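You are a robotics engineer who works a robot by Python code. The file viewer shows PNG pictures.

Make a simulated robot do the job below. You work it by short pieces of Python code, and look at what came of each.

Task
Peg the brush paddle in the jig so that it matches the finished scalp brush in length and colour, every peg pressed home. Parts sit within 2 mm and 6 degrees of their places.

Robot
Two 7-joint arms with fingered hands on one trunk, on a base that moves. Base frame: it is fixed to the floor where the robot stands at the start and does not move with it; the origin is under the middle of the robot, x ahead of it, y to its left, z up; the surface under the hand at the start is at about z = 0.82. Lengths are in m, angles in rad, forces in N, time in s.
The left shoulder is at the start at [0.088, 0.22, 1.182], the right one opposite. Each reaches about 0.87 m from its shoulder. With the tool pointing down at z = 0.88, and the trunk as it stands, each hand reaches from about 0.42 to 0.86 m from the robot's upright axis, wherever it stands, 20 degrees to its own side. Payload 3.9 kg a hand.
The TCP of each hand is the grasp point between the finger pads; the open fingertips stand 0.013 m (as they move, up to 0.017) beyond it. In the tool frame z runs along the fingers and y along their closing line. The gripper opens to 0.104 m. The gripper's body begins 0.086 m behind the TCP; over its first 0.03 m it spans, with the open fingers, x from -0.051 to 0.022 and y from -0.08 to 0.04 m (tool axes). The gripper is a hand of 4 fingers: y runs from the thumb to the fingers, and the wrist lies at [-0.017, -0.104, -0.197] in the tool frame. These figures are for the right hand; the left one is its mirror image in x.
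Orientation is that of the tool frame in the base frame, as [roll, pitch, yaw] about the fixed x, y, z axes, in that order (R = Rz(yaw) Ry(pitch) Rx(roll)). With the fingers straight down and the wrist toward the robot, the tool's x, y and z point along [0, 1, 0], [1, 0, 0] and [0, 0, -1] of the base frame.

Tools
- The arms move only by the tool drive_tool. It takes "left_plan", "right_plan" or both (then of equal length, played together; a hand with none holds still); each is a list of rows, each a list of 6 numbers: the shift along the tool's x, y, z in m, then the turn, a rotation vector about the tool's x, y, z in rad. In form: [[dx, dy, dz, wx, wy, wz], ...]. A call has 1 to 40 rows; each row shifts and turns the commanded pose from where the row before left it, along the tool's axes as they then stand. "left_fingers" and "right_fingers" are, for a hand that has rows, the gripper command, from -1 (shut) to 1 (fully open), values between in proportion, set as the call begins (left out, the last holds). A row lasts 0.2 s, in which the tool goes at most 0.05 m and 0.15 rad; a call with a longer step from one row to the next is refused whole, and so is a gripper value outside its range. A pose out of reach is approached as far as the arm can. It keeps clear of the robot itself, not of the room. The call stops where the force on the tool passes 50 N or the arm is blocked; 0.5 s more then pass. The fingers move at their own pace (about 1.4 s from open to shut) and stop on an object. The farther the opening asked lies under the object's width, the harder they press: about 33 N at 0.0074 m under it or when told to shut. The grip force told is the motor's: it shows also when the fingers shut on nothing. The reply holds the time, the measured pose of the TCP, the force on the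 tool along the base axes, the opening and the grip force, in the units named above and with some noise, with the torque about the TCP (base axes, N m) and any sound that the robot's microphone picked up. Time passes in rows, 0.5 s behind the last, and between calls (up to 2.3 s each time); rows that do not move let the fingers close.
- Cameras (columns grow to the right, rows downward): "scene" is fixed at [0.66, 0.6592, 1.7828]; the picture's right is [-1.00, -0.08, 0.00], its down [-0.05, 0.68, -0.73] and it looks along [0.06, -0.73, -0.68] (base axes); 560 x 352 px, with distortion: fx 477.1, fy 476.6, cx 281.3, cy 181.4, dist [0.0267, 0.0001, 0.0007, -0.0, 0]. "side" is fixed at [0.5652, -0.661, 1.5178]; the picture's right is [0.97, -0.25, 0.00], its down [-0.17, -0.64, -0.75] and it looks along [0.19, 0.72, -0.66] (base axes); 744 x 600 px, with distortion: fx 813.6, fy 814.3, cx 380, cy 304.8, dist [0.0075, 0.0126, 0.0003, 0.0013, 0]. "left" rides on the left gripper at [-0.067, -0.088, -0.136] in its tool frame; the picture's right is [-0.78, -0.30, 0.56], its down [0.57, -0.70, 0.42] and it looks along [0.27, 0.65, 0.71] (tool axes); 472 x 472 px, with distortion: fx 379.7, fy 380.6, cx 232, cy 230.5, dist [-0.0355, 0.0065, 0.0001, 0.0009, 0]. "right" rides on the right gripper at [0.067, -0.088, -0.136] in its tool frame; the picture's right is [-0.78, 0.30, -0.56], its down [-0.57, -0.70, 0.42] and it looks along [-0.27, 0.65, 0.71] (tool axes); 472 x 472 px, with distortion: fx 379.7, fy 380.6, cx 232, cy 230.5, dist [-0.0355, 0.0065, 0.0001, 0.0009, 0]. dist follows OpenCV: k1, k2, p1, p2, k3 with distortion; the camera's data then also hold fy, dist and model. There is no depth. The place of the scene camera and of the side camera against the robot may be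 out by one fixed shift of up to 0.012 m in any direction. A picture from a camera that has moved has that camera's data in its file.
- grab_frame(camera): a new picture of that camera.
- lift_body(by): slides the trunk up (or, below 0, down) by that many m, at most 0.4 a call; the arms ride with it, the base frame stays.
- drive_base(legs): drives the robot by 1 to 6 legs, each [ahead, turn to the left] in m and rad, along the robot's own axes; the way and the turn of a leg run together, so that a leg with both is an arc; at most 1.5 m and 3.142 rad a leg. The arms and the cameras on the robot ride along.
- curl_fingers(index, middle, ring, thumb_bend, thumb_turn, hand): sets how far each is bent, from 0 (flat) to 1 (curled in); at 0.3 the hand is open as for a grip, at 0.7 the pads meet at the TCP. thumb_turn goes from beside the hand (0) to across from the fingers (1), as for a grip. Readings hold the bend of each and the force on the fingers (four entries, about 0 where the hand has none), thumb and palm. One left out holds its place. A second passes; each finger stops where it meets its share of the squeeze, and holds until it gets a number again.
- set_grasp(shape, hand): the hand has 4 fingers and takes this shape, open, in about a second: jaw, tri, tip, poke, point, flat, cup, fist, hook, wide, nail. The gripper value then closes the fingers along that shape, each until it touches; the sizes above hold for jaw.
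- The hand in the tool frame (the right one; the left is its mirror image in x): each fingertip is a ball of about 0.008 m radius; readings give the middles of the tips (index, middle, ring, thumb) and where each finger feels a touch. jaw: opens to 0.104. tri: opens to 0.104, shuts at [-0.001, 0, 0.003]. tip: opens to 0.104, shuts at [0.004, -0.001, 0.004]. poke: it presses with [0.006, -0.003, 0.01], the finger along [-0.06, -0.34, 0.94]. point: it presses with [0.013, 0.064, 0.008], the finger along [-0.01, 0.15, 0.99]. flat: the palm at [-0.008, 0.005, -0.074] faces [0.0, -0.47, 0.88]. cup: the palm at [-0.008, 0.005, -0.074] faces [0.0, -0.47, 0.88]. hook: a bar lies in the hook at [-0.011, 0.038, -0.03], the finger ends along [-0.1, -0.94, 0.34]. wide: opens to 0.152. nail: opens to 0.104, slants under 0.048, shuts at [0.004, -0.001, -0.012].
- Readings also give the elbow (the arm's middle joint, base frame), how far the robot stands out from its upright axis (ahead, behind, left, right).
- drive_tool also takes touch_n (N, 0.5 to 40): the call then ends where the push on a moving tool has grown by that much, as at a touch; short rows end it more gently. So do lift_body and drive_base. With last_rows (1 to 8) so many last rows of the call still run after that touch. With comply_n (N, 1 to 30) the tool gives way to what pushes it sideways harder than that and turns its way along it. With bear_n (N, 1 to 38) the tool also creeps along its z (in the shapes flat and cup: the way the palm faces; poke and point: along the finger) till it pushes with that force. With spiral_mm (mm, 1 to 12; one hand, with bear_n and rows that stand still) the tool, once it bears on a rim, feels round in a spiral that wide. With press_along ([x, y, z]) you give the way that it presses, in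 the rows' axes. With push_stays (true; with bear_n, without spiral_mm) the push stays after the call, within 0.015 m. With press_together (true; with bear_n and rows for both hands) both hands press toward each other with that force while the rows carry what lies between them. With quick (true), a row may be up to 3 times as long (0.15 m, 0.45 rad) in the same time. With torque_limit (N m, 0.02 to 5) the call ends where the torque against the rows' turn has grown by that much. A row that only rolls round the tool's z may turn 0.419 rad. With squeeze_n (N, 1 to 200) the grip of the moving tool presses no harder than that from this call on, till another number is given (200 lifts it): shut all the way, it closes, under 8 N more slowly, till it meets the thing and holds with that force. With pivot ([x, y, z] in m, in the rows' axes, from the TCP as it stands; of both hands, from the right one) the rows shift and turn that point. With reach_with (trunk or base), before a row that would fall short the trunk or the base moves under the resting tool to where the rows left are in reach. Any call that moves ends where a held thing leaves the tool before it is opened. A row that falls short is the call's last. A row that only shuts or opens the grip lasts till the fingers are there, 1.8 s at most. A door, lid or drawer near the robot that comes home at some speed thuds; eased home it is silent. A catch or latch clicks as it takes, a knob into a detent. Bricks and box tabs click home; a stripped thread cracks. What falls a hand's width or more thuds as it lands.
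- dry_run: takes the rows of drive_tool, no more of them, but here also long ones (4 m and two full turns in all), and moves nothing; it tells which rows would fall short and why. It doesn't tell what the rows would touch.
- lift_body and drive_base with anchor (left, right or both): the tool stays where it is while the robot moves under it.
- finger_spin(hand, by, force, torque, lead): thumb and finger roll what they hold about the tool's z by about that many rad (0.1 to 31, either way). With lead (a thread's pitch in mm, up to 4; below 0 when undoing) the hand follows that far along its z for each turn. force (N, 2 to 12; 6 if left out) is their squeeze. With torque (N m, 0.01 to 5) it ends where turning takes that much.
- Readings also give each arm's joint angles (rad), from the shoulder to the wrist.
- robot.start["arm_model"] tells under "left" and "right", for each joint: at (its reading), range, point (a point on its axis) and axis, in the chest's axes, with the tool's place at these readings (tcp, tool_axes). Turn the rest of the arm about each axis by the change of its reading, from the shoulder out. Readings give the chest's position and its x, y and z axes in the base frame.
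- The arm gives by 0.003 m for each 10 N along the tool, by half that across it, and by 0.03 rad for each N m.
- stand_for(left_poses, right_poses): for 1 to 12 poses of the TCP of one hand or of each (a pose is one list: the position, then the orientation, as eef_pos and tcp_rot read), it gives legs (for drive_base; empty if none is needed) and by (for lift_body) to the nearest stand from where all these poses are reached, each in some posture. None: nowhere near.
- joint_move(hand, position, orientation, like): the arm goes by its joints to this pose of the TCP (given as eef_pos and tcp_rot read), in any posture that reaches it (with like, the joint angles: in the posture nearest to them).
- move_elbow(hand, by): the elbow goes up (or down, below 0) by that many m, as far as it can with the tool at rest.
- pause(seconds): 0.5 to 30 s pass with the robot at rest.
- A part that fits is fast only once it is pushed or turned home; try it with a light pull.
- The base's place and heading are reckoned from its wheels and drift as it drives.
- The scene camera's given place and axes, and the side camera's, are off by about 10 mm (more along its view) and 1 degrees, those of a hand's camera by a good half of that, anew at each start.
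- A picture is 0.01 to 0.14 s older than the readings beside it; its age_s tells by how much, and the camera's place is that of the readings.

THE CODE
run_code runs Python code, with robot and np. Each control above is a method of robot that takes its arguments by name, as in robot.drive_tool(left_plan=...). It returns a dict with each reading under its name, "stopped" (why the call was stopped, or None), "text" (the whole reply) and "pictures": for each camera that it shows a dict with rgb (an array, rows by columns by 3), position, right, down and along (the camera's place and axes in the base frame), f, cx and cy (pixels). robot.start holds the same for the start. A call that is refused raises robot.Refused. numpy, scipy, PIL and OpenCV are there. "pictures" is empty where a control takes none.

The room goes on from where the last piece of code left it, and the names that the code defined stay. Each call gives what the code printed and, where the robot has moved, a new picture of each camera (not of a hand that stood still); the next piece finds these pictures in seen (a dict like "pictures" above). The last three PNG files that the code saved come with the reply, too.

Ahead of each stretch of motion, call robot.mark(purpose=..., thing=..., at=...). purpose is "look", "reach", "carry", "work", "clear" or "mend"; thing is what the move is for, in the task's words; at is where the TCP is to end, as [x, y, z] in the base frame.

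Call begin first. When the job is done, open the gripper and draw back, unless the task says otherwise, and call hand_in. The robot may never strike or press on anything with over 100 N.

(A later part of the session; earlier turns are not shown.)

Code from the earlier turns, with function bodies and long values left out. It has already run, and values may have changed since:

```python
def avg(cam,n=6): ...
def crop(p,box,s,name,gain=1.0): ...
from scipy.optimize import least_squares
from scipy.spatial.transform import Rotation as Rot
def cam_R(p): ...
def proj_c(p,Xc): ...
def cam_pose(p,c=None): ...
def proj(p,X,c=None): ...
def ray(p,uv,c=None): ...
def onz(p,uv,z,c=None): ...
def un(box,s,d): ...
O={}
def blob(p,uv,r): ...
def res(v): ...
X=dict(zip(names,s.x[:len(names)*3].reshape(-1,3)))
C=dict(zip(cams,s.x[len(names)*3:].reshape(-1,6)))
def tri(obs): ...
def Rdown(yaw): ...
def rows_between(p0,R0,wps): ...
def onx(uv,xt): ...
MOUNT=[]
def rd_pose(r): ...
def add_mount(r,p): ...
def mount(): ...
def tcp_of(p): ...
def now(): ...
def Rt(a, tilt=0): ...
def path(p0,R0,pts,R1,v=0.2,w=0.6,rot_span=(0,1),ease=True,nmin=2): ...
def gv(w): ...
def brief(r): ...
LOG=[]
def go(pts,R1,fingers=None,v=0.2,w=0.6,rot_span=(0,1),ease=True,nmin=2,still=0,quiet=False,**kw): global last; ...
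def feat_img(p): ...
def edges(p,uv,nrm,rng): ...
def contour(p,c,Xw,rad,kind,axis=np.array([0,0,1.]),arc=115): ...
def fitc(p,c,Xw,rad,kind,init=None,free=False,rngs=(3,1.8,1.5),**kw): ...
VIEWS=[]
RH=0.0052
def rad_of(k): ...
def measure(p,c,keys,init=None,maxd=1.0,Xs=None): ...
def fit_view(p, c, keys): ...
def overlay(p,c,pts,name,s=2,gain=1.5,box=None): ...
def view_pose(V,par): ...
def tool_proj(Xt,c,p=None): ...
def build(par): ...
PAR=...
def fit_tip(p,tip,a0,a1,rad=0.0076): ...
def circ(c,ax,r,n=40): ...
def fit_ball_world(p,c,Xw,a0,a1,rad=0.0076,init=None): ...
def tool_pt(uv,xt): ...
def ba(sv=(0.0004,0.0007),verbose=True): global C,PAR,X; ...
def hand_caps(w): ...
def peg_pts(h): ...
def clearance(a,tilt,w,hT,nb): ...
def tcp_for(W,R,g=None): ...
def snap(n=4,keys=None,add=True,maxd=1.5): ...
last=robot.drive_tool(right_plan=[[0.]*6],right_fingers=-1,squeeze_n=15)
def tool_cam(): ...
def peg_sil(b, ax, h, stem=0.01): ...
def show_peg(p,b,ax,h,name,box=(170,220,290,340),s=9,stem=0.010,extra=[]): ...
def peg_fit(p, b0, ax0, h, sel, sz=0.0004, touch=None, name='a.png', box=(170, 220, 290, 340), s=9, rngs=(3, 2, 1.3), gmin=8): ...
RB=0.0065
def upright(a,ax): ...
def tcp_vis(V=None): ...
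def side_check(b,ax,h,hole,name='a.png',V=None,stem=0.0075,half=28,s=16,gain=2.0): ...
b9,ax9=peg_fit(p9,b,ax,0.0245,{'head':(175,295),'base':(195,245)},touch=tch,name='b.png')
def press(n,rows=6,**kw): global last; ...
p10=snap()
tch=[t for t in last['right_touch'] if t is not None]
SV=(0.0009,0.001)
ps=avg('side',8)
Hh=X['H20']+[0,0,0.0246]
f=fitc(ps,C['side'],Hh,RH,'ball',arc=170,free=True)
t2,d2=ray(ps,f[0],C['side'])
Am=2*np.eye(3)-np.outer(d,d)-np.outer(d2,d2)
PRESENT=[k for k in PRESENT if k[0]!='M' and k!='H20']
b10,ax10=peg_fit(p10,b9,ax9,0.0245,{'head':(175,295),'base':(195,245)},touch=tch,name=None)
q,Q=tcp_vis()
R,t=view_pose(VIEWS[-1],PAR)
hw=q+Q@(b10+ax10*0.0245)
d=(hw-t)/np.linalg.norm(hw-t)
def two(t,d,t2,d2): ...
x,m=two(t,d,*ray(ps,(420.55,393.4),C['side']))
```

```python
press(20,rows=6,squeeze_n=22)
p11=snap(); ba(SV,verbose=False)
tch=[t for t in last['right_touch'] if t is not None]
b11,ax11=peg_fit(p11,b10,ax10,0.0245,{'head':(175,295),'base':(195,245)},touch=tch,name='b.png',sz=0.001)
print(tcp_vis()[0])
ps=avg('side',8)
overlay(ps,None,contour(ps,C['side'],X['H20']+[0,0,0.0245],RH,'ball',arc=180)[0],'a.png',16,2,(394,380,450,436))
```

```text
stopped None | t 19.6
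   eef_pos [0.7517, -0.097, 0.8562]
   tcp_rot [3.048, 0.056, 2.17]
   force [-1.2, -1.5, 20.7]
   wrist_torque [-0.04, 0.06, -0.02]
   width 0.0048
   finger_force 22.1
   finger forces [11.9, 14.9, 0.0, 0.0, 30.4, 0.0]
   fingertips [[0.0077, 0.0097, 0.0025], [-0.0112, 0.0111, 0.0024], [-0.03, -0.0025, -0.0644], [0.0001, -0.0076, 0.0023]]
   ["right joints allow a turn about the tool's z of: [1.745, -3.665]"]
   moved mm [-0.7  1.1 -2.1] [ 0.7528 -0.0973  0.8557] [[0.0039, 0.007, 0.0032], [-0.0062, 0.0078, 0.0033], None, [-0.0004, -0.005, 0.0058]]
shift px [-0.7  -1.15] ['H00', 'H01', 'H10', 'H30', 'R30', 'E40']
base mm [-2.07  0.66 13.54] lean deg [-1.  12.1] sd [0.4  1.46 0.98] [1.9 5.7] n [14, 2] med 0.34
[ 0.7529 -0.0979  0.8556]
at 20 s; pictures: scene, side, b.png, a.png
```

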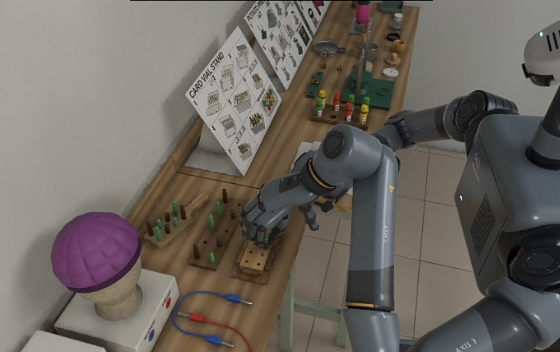

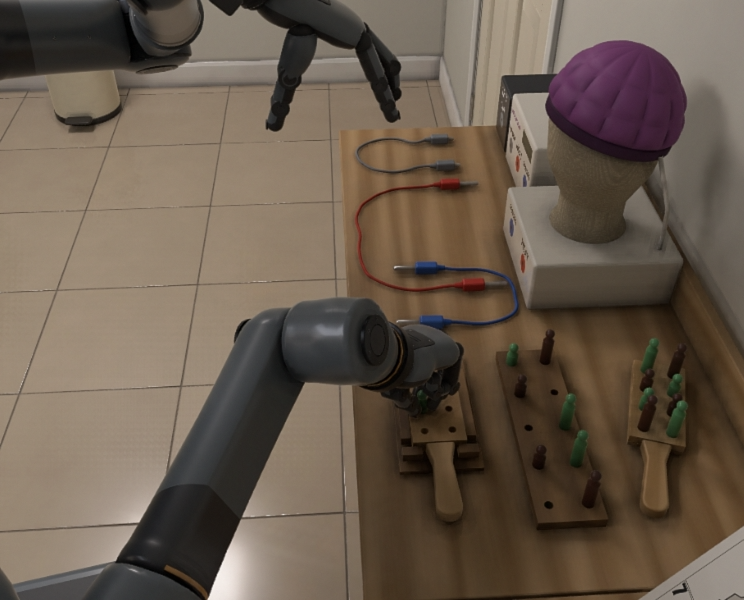

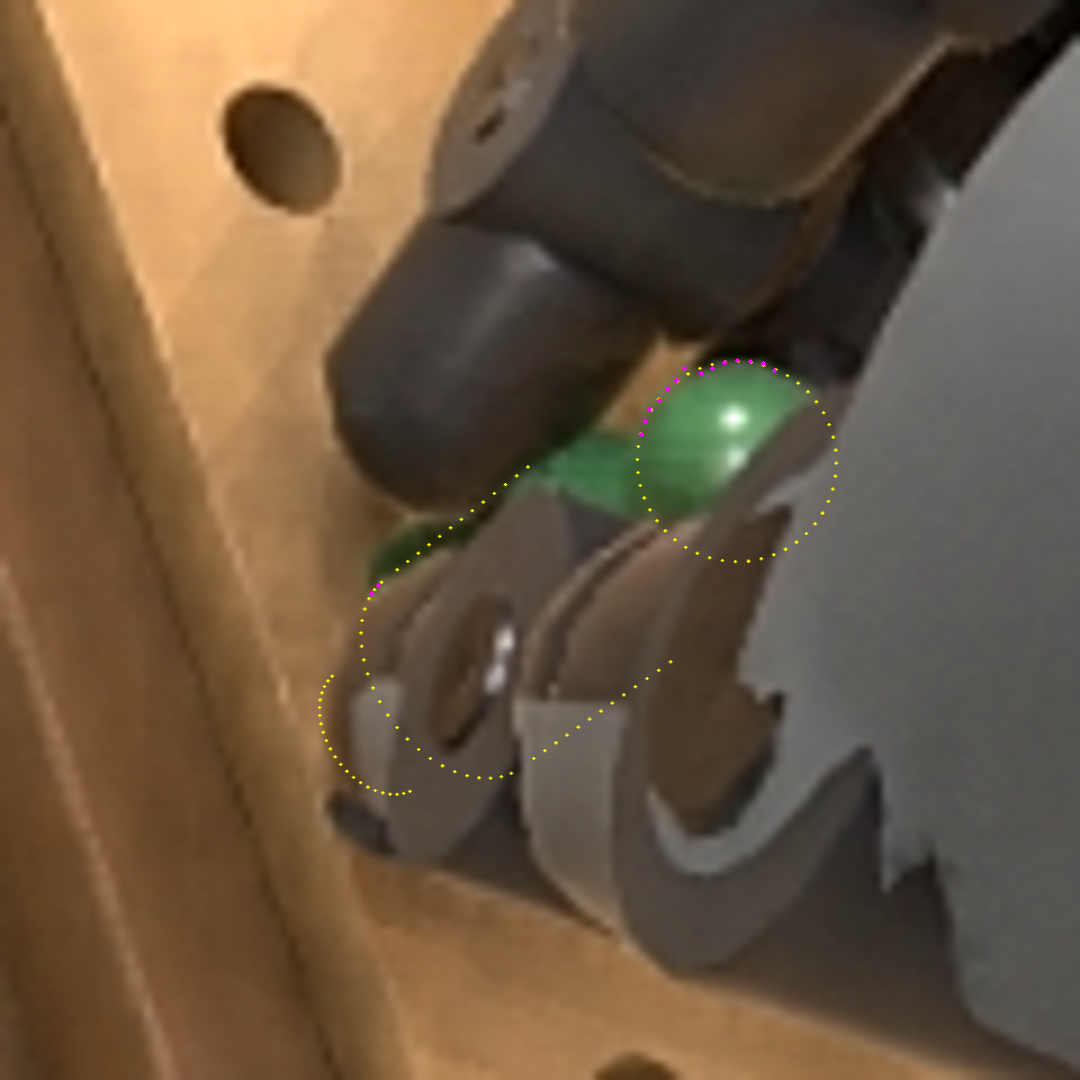

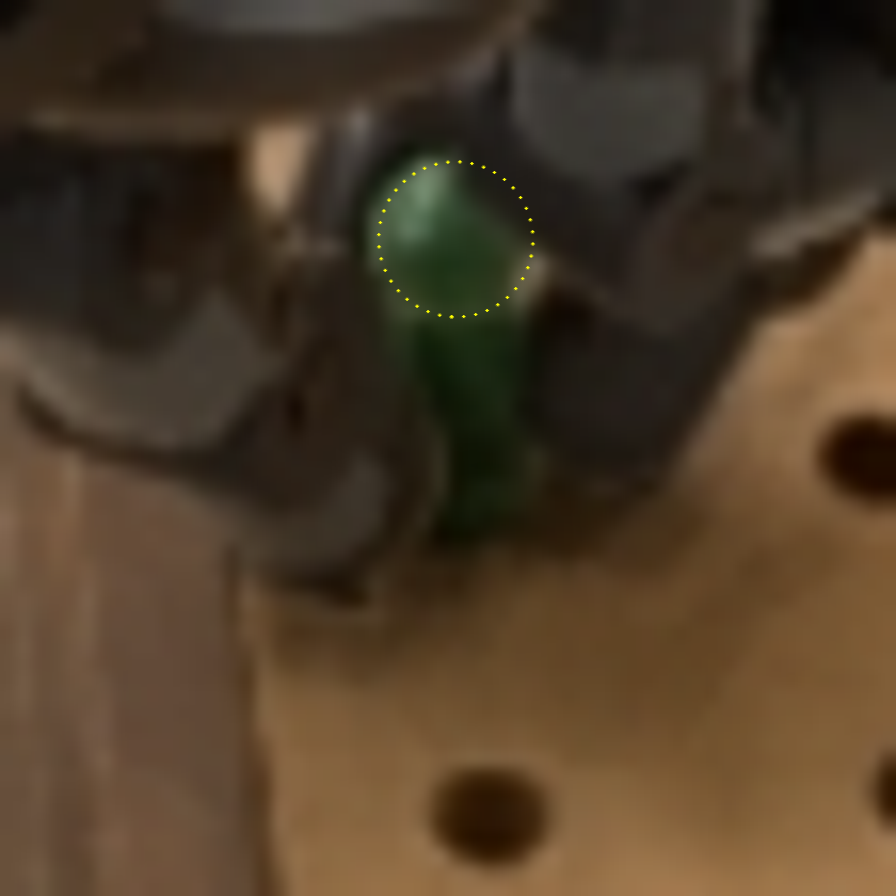

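```python
BN=np.array([-0.0013,0.0026,0.015]); AXN=np.array([-0.052,0.075,-1.]); AXN/=np.linalg.norm(AXN)
ang=PAR['pad'][3]
def now():
    q,Q=tcp_of(robot.grab_frame(camera='right')['pictures']['right']); q2,Q2=rd_pose(last)
    return (q+q2)/2,Rot.from_matrix([Q,Q2]).mean().as_matrix()
def run(segs,fingers=None,lead=0,still=0,**kw):
    # segs: list of (pts,R,opts); one flowing call
    global last
    p,R=now(); p0,R0=p,R; wps=[]
    for pts,R1,o in segs:
        wps+=path(p,R,pts,R1,**o); p,R=np.array(pts[-1]),R1
    rows=[[0.]*6]*lead+rows_between(p0,R0,wps)+[[0.]*6]*still
    if fingers is not None: kw['right_fingers']=fingers
    last=robot.drive_tool(right_plan=rows,**kw); LOG.append(last); brief(last)
    add_mount(last,robot.grab_frame(camera='right')['pictures']['right'])
    q,Q=now(); print('   rows',len(rows),'at',q,'err mm',np.round((q-p)*1e3,1))
q,Q=now()
robot.mark(purpose="clear",thing="short green peg",at=[float(a) for a in q+[0,0,0.03]])
run([([q+[0,0,0.03]],Q,dict(v=0.09))],fingers=gv(0.022),lead=2)
p12=snap()
Rp=upright(80,AXN); tg=X['E30']-Rp@BN; hov=tg+[0,0,0.034]
robot.mark(purpose="reach",thing="short brown peg in the rack",at=[float(a) for a in tg])
q,Q=now()
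run([([q+[0,0,0.02],hov+[0,0,0.022],hov],Rp,dict(v=0.16,w=0.7))])
p13=snap(); ba(SV)
ps=avg('side',8)
Hh=X['H20']+[0,0,0.0245]
for nm,p,V in [('a.png',p12,VIEWS[-2]),('b.png',p13,VIEWS[-1])]:
    R,t=view_pose(V,PAR); pv=dict(p,position=t,right=R[:,0],down=R[:,1],along=R[:,2]); c=proj(pv,Hh-[0,0,.01])[0].astype(int)
    overlay(p,None,np.r_[contour(pv,None,Hh,RH,'ball',arc=180)[0],proj(pv,circ(X['H20'],[0,0,1],RB))],nm,12,2,(c[0]-40,c[1]-40,c[0]+40,c[1]+40))
overlay(ps,None,np.r_[contour(ps,C['side'],Hh,RH,'ball',arc=180)[0],proj(ps,circ(X['H20'],[0,0,1],RB),C['side'])],'c.png',16,2,(394,380,450,436))
```

```text
stopped None | t 22.8
   eef_pos [0.7533, -0.098, 0.8723]
   tcp_rot [3.062, 0.046, 2.17]
   force [0.7, 0.9, 0.0]
   wrist_torque [0.01, -0.02, 0.0]
   width 0.0221
   finger_force 0.1
   finger forces [0.0, 0.0, 0.1, 0.0, 0.0, 0.0]
   fingertips [[0.009, 0.0186, 0.0036], [-0.0106, 0.019, 0.0034], [-0.0292, -0.0065, -0.0537], [-0.0001, -0.0205, 0.0031]]
   ["right joints allow a turn about the tool's z of: [1.745, -3.665]"]
   rows 5 at [ 0.7533 -0.0975  0.8721] err mm [  1.   -0.4 -13.9]
shift px [-0.52 -1.18] ['H00', 'H01', 'H10', 'R30', 'E40']
stopped None | t 24.7
   eef_pos [0.8528, -0.1939, 0.8843]
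   tcp_rot [3.071, 0.049, 2.773]
   force [-0.4, 0.2, -0.4]
   wrist_torque [0.0, -0.01, 0.0]
   width 0.0221
   finger_force 0.0
   finger forces [0.1, 0.0, 0.0, 0.0, 0.0, 0.0]
   fingertips [[0.009, 0.0186, 0.0036], [-0.0106, 0.019, 0.0034], [-0.0292, -0.0065, -0.0537], [-0.0001, -0.0205, 0.0031]]
   ["right joints allow a turn about the tool's z of: [2.618, -1.222]"]
   rows 8 at [ 0.8529 -0.1943  0.8832] err mm [0.1 0.5 0.7]
shift px [-2.25  2.64] ['H01', 'H11', 'H21', 'H31', 'R00', 'R01', 'R10', 'R30', 'E20', 'E40']
[0.48, 0.53, 0.65, 0.41, 0.47, 0.46, 0.56, 0.52, 0.63, 0.55, 0.51, 0.47, 0.42, 0.56, 0.69, 1.21, 1.83, 1.07, 0.81, 0.65, 0.62, 0.38, 0.48]
pad [ 0.7692 -0.038   0.8429 -0.192   0.0299  0.0299] +- [0.0006 0.0005 0.0007 0.0026 0.0001 0.0001]
rack [ 0.8846 -0.0453  0.834  -0.1922  0.0499  0.0399] +- [0.0007 0.0005 0.0007 0.0027 0.0001 0.0001]
hh [0.0246 0.0445] +- [0.0001 0.0001]
right [ 0.0026  0.0055 -0.0087 -0.0171  0.0052  0.0031] +- [0.0004 0.0004 0.0008 0.0017 0.0013 0.0019]
[[0.3, -0.3, -0.1], [-0.3, 0.3, 0.5], [0.1, 0.8, -0.4], [0.1, -0.4, -0.2], [-0.1, -0.2, -0.8], [-0.1, 0.4, -0.0], [0.5, -0.3, -0.6], [0.4, 0.2, 0.4], [0.7, 0.4, -0.6], [-0.5, -0.7, 1.4], [-0.2, 0.8, -0.9], [0.3, -0.6, -0.3], [-0.9, -0.9, 0.4], [-0.3, 0.5, 1.9]]
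at 25 s; pictures: scene, right, side, a.png, b.png, c.png
```

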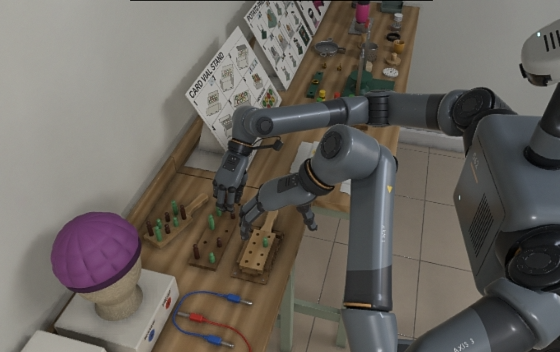

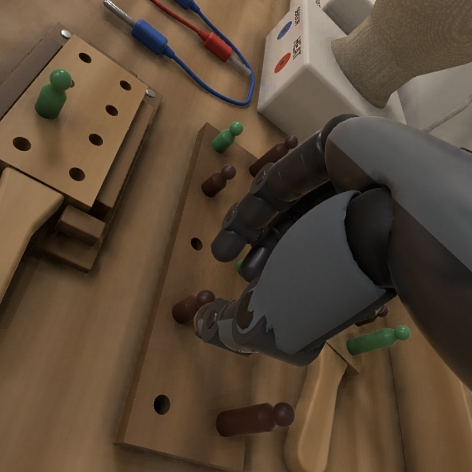

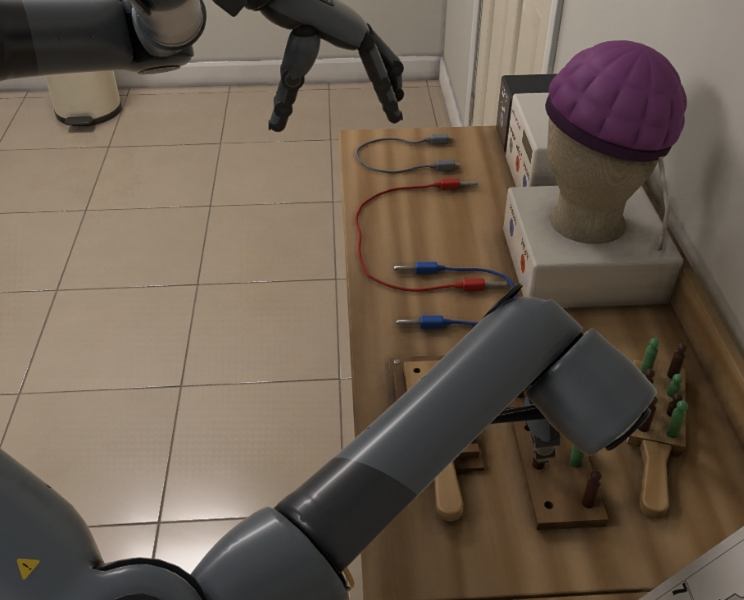

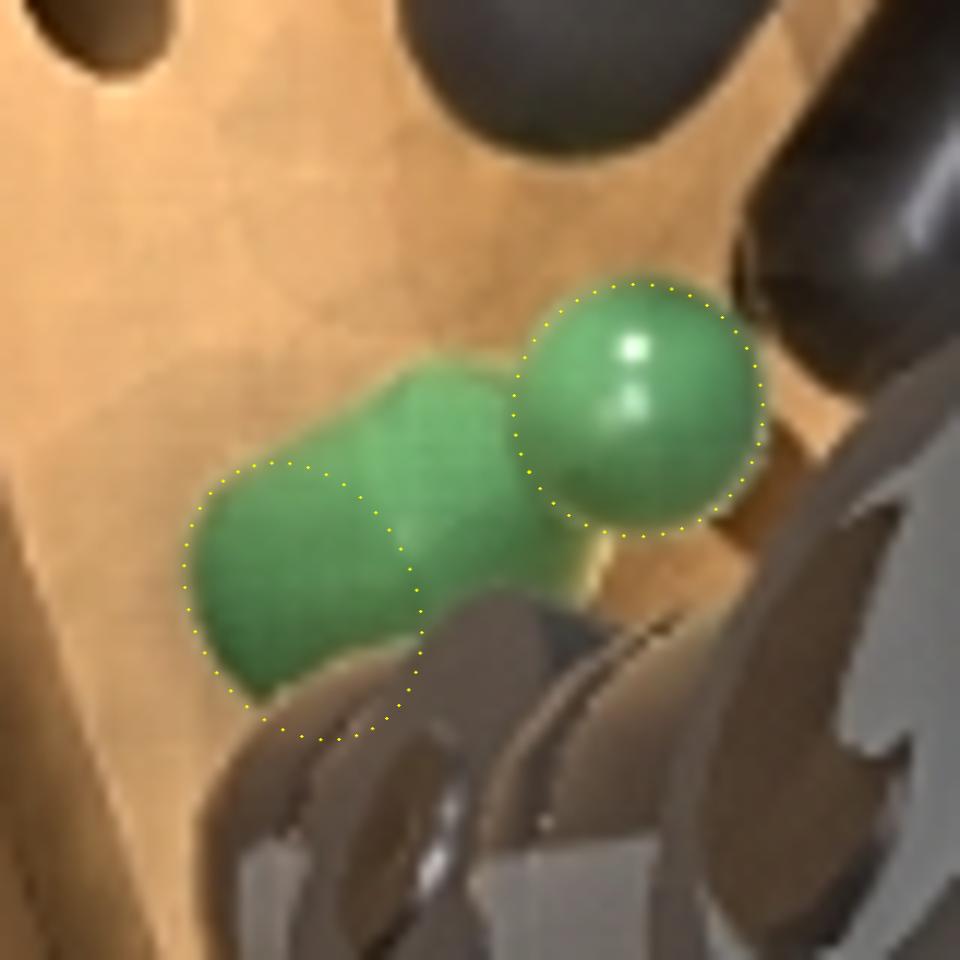

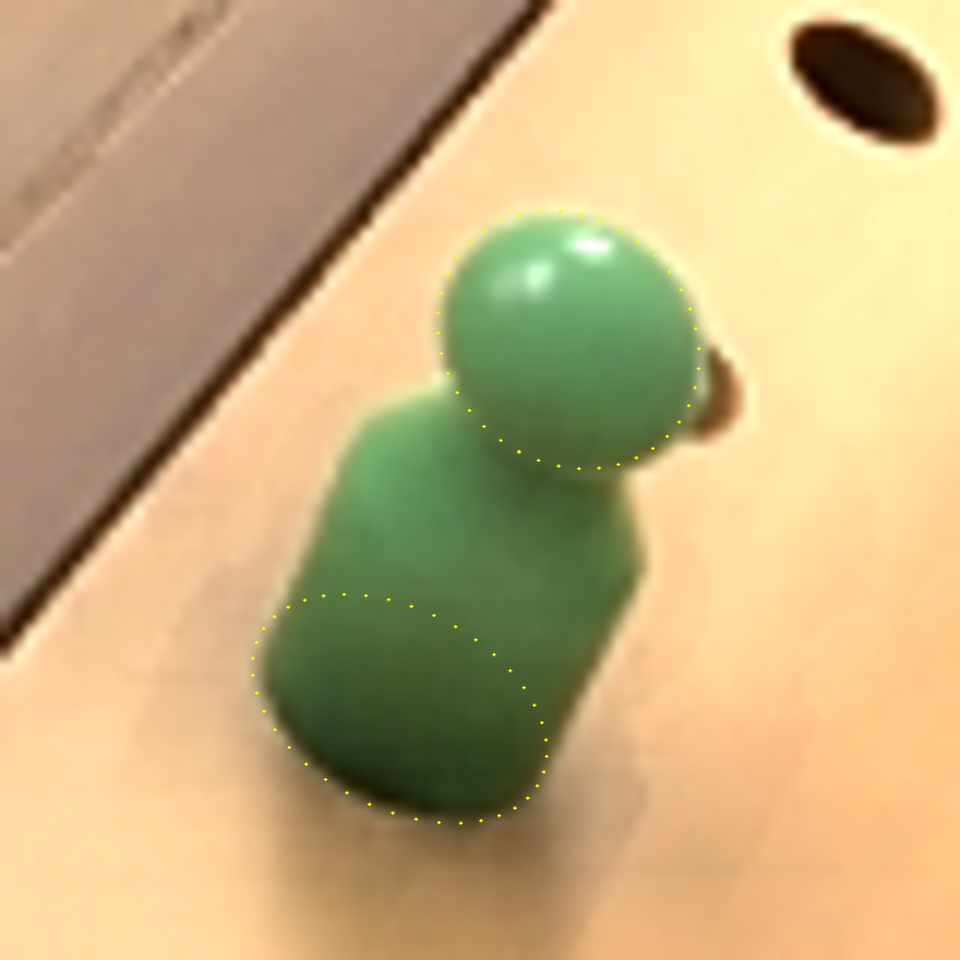

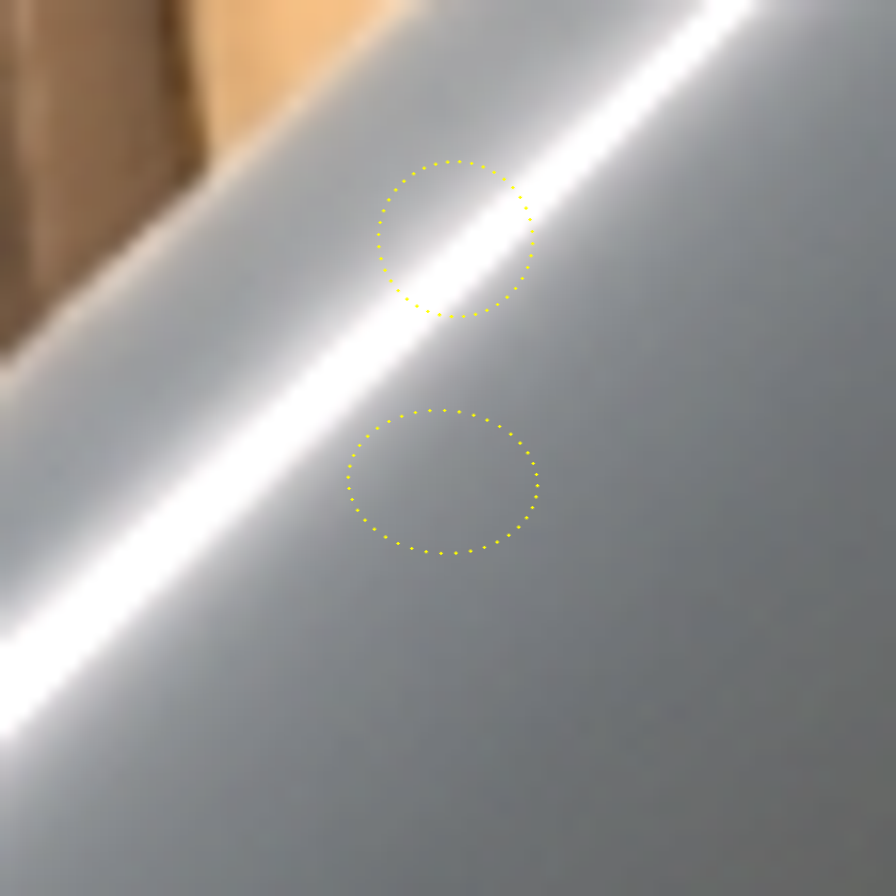

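```python
VIS={}
def locate(keys=None,n=4,p=None,verbose=True):
    p=p or avg('right',n)
    ob,sh=fit_view(p,C['right'],keys or PRESENT)
    q0,Q0=tcp_of(p); q2,Q2=rd_pose(last); qm=(q0+q2)/2; Qm=Rot.from_matrix([Q0,Q2]).mean().as_matrix(); Rc,tc=tool_cam()
    kk=list(ob)
    def pose(x): return qm+x[:3],Rot.from_rotvec(x[3:]).as_matrix()@Qm
    def f(x):
        q,Q=pose(x); r=[x/np.array([.0007]*3+[.002]*3)]
        if kk:
            uv=proj_c(p,(np.array([X[k] for k in kk])-q-Q@tc)@(Q@Rc))
            r.append(((uv-np.array([ob[k][0] for k in kk]))/np.array([ob[k][1]*1.3 for k in kk])[:,None]).ravel())
        return np.concatenate(r)
    s=least_squares(f,np.zeros(6),x_scale=1e-3,loss='soft_l1',f_scale=1.5); q,Q=pose(s.x)
    VIS.update(clock=last['clock'],q=q,Q=Q,p=p,ob=ob)
    if verbose: print('   vis',q,'corr mm',np.round(s.x[:3]*1e3,1),{k:round(float(np.linalg.norm(e)),1) for k,e in zip(kk,s.fun[6:].reshape(-1,2))})
    return p
def now():
    if VIS.get('clock')==last['clock']: return VIS['q'],VIS['Q']
    q,Q=tcp_of(robot.grab_frame(camera='right')['pictures']['right']); q2,Q2=rd_pose(last)
    return (q+q2)/2,Rot.from_matrix([Q,Q2]).mean().as_matrix()
def tcp_vis(V=None): return VIS['q'],VIS['Q']
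VIEWS[-1]['obs'].pop('R30',None); ba(SV,verbose=False); ang=PAR['pad'][3]
PRESENT.remove('R30')
locate(p=p13)
Rp=upright(80,AXN); tg=X['E30']-Rp@BN
run([([tg+[0,0,0.02],tg],Rp,dict(v=0.07))],touch_n=3)
p14=locate()
q,Q=now(); b0=Q.T@(X['E30']-q); ax0=Q.T@[0,0,1.]; print(b0,ax0)
show_peg(p14,b0,ax0,0.0245,'a.png',stem=0.0075)
```

```text
vis [ 0.8527 -0.1945  0.8846] corr mm [-0.2 -0.2  1.4] {'H00': 0.0, 'H01': 0.5, 'H11': 0.5, 'H21': 0.7, 'H30': 0.3, 'H31': 0.6, 'R00': 1.4, 'R01': 0.5, 'R10': 0.9, 'E20': 1.7}
stopped None | t 26.6
   eef_pos [0.8518, -0.197, 0.8475]
   tcp_rot [3.072, 0.05, 2.772]
   force [-0.5, 0.6, 1.4]
   wrist_torque [-0.03, 0.04, 0.0]
   width 0.0221
   finger_force 0.0
   finger forces [0.0, 0.1, 0.0, 0.0, 2.4, 0.0]
   fingertips [[0.009, 0.0186, 0.0036], [-0.0106, 0.019, 0.0034], [-0.0292, -0.0065, -0.0537], [-0.0001, -0.0205, 0.0031]]
   ["right joints allow a turn about the tool's z of: [3.665, -1.047]"]
   rows 4 at [ 0.8514 -0.1973  0.8472] err mm [-1.3 -2.2 -1.4]
   vis [ 0.851  -0.1965  0.8491] corr mm [-0.4  0.7  1.9] {'H00': 0.6, 'H01': 0.7, 'H11': 0.4, 'H21': 0.2, 'H30': 0.5, 'H31': 0.4, 'R00': 1.7, 'R01': 0.6, 'R10': 1.0}
[-0.0022  0.0047  0.0156] [-0.0525  0.0701 -0.9962]
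at 27 s; pictures: scene, right, side, a.png
```

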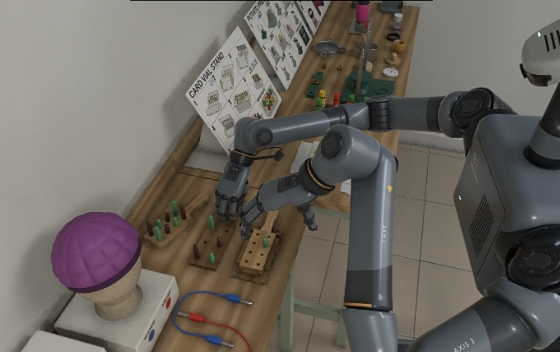

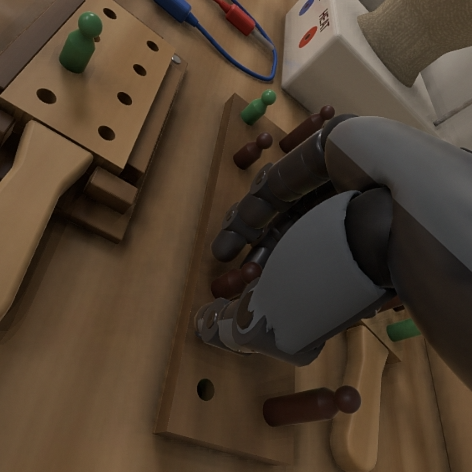

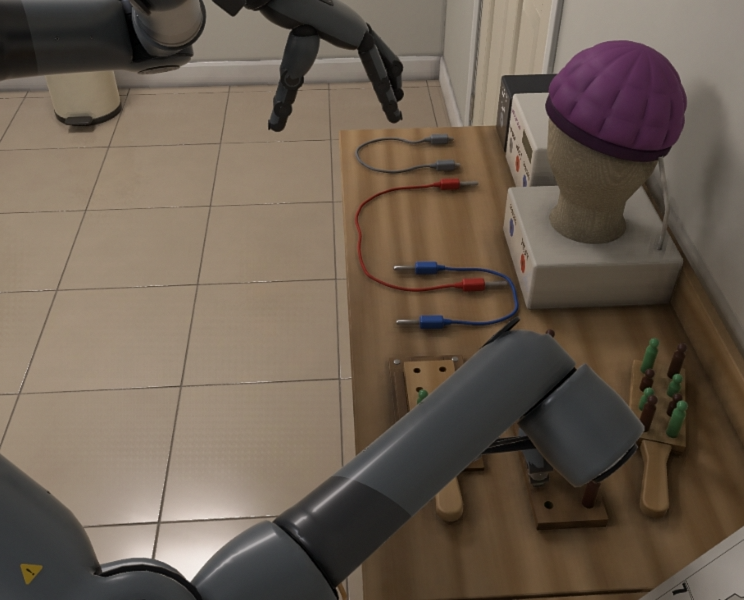

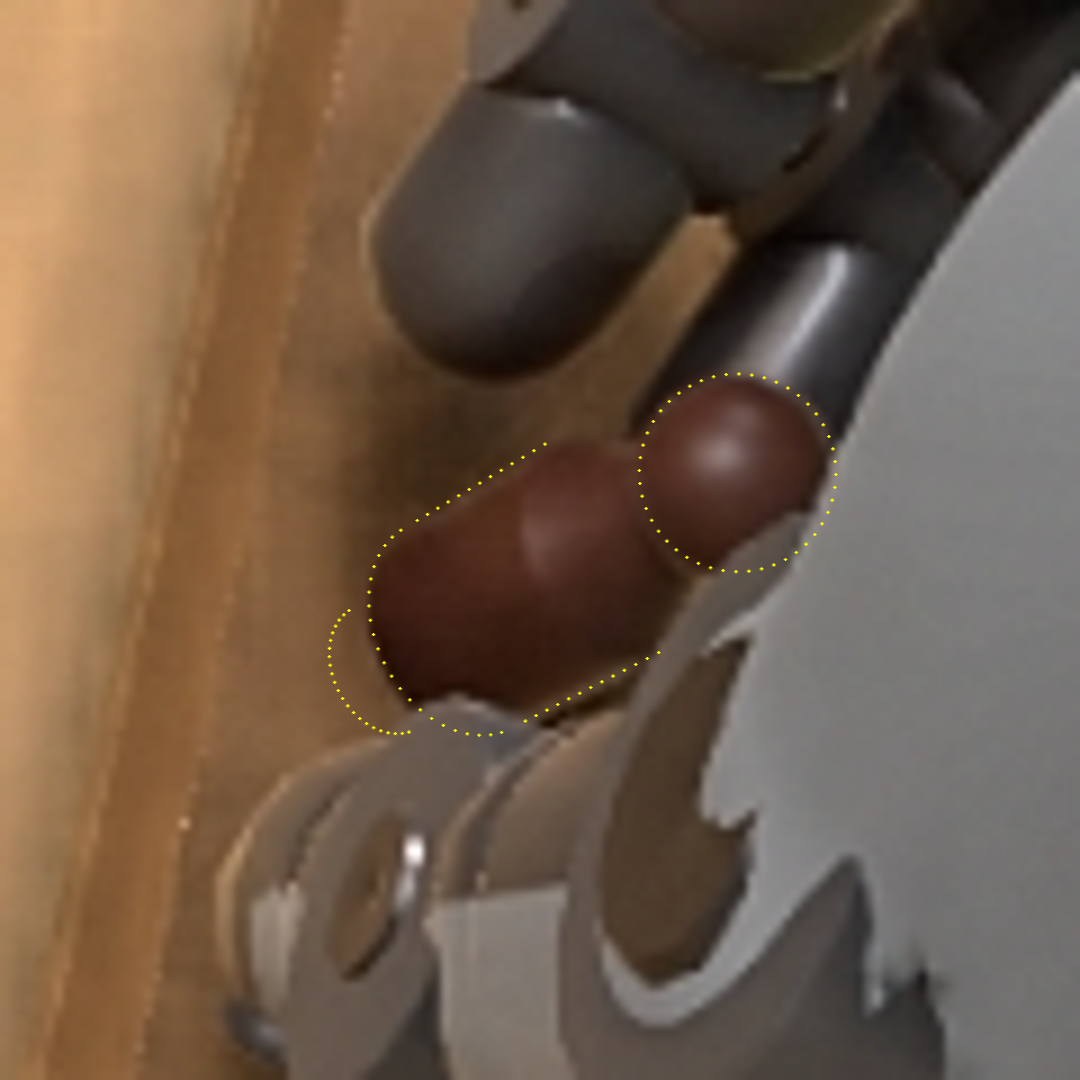

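```python
print(last['right_touch'])
q,Q=now(); t2=X['E30']-Rp@BN; t2[2]=q[2]+0.0008
run([([t2],Rp,dict(nmin=1))])
p14=locate(); q,Q=now(); b0=Q.T@(X['E30']-q); ax0=Q.T@[0,0,1.]; print(b0,ax0,last['right_touch'])
def close(n=15):
    global last
    last=robot.drive_tool(right_plan=[[0.]*6],right_fingers=-1,squeeze_n=n); brief(last); print('   touch',last['right_touch'])
close()
p15=locate(); q,Q=now(); b0=Q.T@(X['E30']-q); ax0=Q.T@[0,0,1.]; print(b0,ax0)
tch=[t for t in last['right_touch'] if t is not None]
b1,ax1=peg_fit(p15,b0,ax0,0.0245,{'head':(175,295),'base':(190,245)},touch=tch,name='a.png',gmin=4)
```

```text
[None, None, None, [0.0047, -0.0228, 0.0132]]
stopped None | t 27.3
   eef_pos [0.8533, -0.1941, 0.8485]
   tcp_rot [3.062, 0.052, 2.771]
   force [0.1, 0.0, 0.8]
   wrist_torque [-0.02, 0.01, 0.01]
   width 0.0247
   finger_force 0.0
   finger forces [0.1, 0.0, 0.1, 0.0, 0.0, 0.0]
   fingertips [[0.009, 0.0186, 0.0036], [-0.0106, 0.019, 0.0034], [-0.0292, -0.0065, -0.0537], [0.0, -0.0205, 0.0018]]
   ["right joints allow a turn about the tool's z of: [3.665, -1.047]"]
   rows 1 at [ 0.854  -0.1934  0.8479] err mm [ 1.3  1.6 -2. ]
   vis [ 0.8535 -0.1937  0.8486] corr mm [-0.5 -0.3  0.7] {'H00': 0.2, 'H01': 0.3, 'H11': 0.3, 'H21': 0.1, 'H31': 0.3, 'R10': 1.6}
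Traceback (most recent call last):
  File "code33", line 5, in <module>
    p14=locate(); q,Q=now(); b0=Q.T@(X['E30']-q); ax0=Q.T@[0,0,1.]; print(b0,ax0,last['right_touch'])
                                                                                 ~~~~^^^^^^^^^^^^^^^
KeyError: 'right_touch'
at 27 s; pictures: scene, side
```

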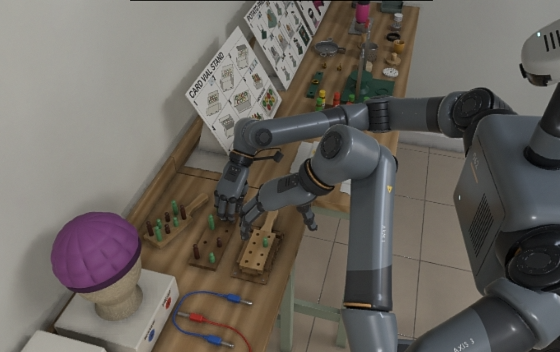

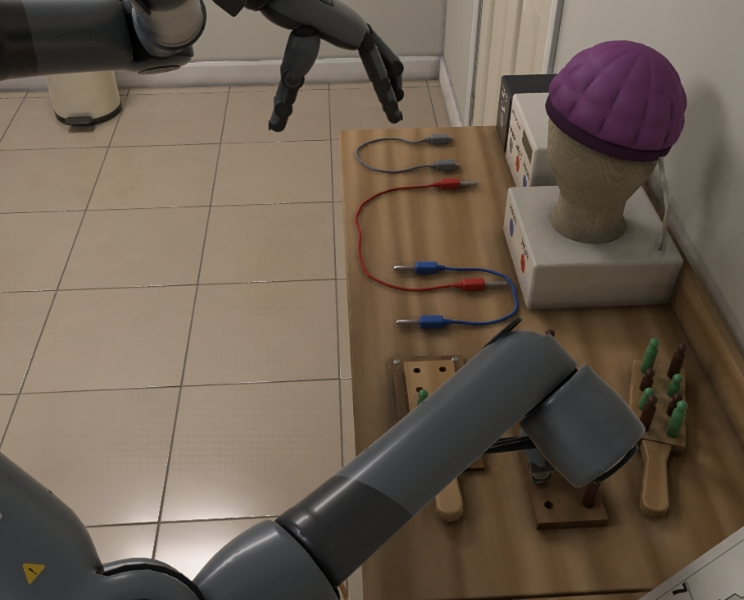

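```python
def touches(): return [t for t in last.get('right_touch',[]) if t is not None]
def close(n=15):
    global last
    last=robot.drive_tool(right_plan=[[0.]*6],right_fingers=-1,squeeze_n=n); brief(last); print('   touch',last.get('right_touch'))
q,Q=now(); print(Q.T@(X['E30']-q))
close()
p15=locate(); q,Q=now(); b0=Q.T@(X['E30']-q); ax0=Q.T@[0,0,1.]; print(b0,ax0)
b1,ax1=peg_fit(p15,b0,ax0,0.0245,{'head':(175,295),'base':(190,245)},touch=touches(),name='a.png',gmin=4)
```

```text
[-0.001   0.001   0.0148]
stopped None | t 28.6
   eef_pos [0.8534, -0.1942, 0.8486]
   tcp_rot [3.062, 0.054, 2.771]
   force [0.2, 0.3, 0.1]
   wrist_torque [0.02, 0.01, 0.01]
   width 0.0037
   finger_force 10.3
   finger forces [3.8, 5.3, 0.0, 0.1, 9.3, 0.0]
   fingertips [[0.0078, 0.009, 0.003], [-0.0113, 0.009, 0.004], [-0.03, -0.0064, -0.0557], [0.0008, -0.0113, 0.0022]]
   ["right joints allow a turn about the tool's z of: [3.665, -1.047]"]
   touch [[0.0028, 0.0051, 0.004], [-0.007, 0.005, 0.0026], None, [-0.0006, -0.0052, 0.0033]]
   vis [ 0.8535 -0.194   0.849 ] corr mm [-0.6 -0.4  1. ] {'H00': 0.3, 'H01': 0.7, 'H11': 0.2, 'H21': 0.2, 'H31': 0.4, 'R00': 1.1, 'R01': 0.7, 'R10': 1.0}
[-0.0009  0.0012  0.0152] [-0.0557  0.0806 -0.9952]
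base mm [-1.06  0.2  15.14] lean deg [-3.   5.9] sd [0.16 0.44 0.37] [0.4 1.1] n [13, 6] med 0.35
at 29 s; pictures: scene, right, side, a.png
```

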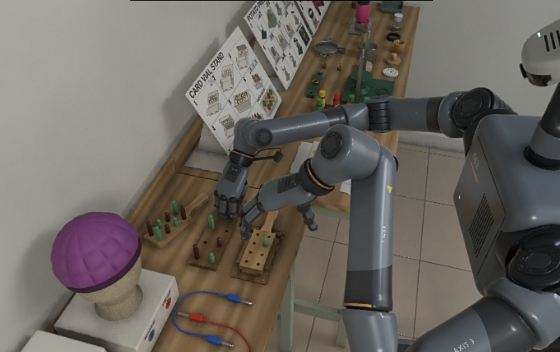

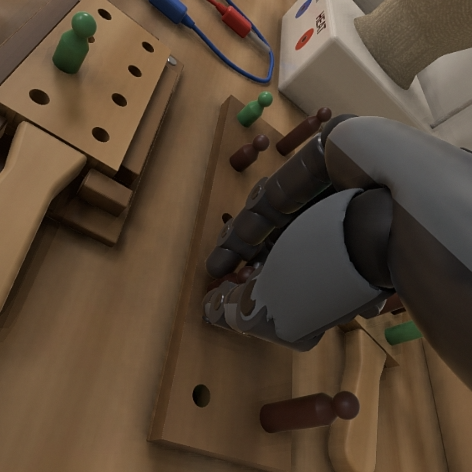

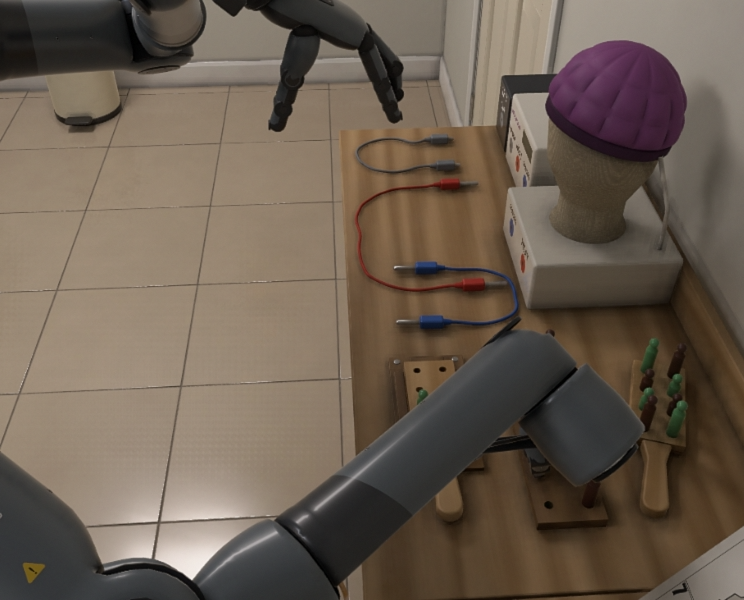

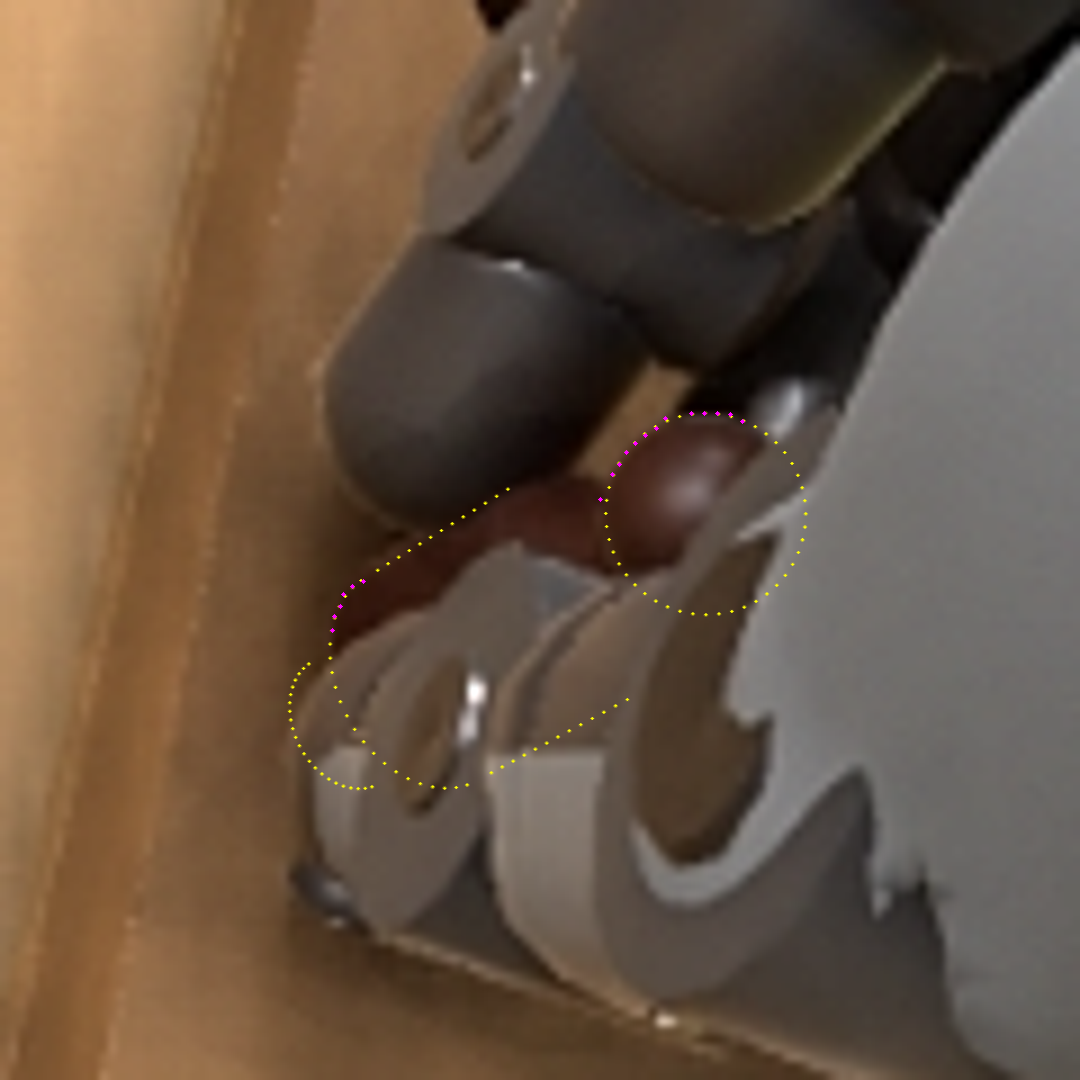

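```python
def carry(hole,a,b,ax,thing,lift=0.042,over=0.022,hover=0.015):
    q,Q=now(); Rq=upright(a,ax); tg=X[hole]+[0,0,hover]-Rq@b
    robot.mark(purpose="carry",thing=thing,at=[float(v) for v in tg-[0,0,hover]])
    top=max(q[2]+lift,tg[2]+over)
    run([([q+[0,0,0.022],np.r_[q[:2],top+0.006],np.r_[tg[:2],top+0.006],tg+[0,0,0.008],tg],Rq,dict(v=0.15,w=0.7,rot_span=(0.17,0.88)))])
SELS={'head':(180,295),'base':(190,245)}
def inspect(hole,b,ax,h,sel=None,box=(170,220,290,340),sz=0.0004):
    p=locate()
    b,ax=peg_fit(p,b,ax,h,sel or SELS,touch=touches(),name='b.png',gmin=4,box=box,sz=sz)
    side_check(b,ax,h,hole); return b,ax
carry('H21',48,b1,ax1,"short brown peg")
PRESENT.append('E30')
b2,ax2=inspect('H21',b1,ax1,0.0245)
```

```text
stopped None | t 30.9
   eef_pos [0.7853, -0.1026, 0.8729]
   tcp_rot [3.046, 0.05, 2.214]
   force [-0.7, 1.0, -0.8]
   wrist_torque [0.02, 0.02, 0.01]
   width 0.003
   finger_force 14.8
   finger forces [7.7, 8.6, 0.1, 0.0, 14.0, 0.0]
   fingertips [[0.007, 0.0083, 0.0045], [-0.0113, 0.009, 0.004], [-0.0301, -0.0041, -0.0638], [-0.0002, -0.0098, 0.003]]
   ["right joints allow a turn about the tool's z of: [1.92, -3.491]"]
   rows 9 at [ 0.7853 -0.1028  0.8727] err mm [ 0.6 -0.8 -0.1]
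   vis [ 0.7849 -0.1024  0.873 ] corr mm [-0.5  0.4  0.3] {'H00': 0.9, 'H01': 0.3, 'H10': 0.4, 'H11': 0.7, 'H21': 0.6, 'H30': 0.8, 'H31': 0.9, 'R31': 1.5, 'R41': 0.5, 'E30': 0.6}
base mm [-1.11  1.33 15.05] lean deg [-2.9  4.6] sd [0.17 0.41 0.38] [0.4 1. ] n [13, 6] med 0.33
base-hole mm [ 1.01  0.28 15.35] stem-hole [1.11 0.36 7.85] lean deg [-0.7 -0.6]
at 31 s; pictures: scene, right, side, b.png, a.png, raw_a.png
```

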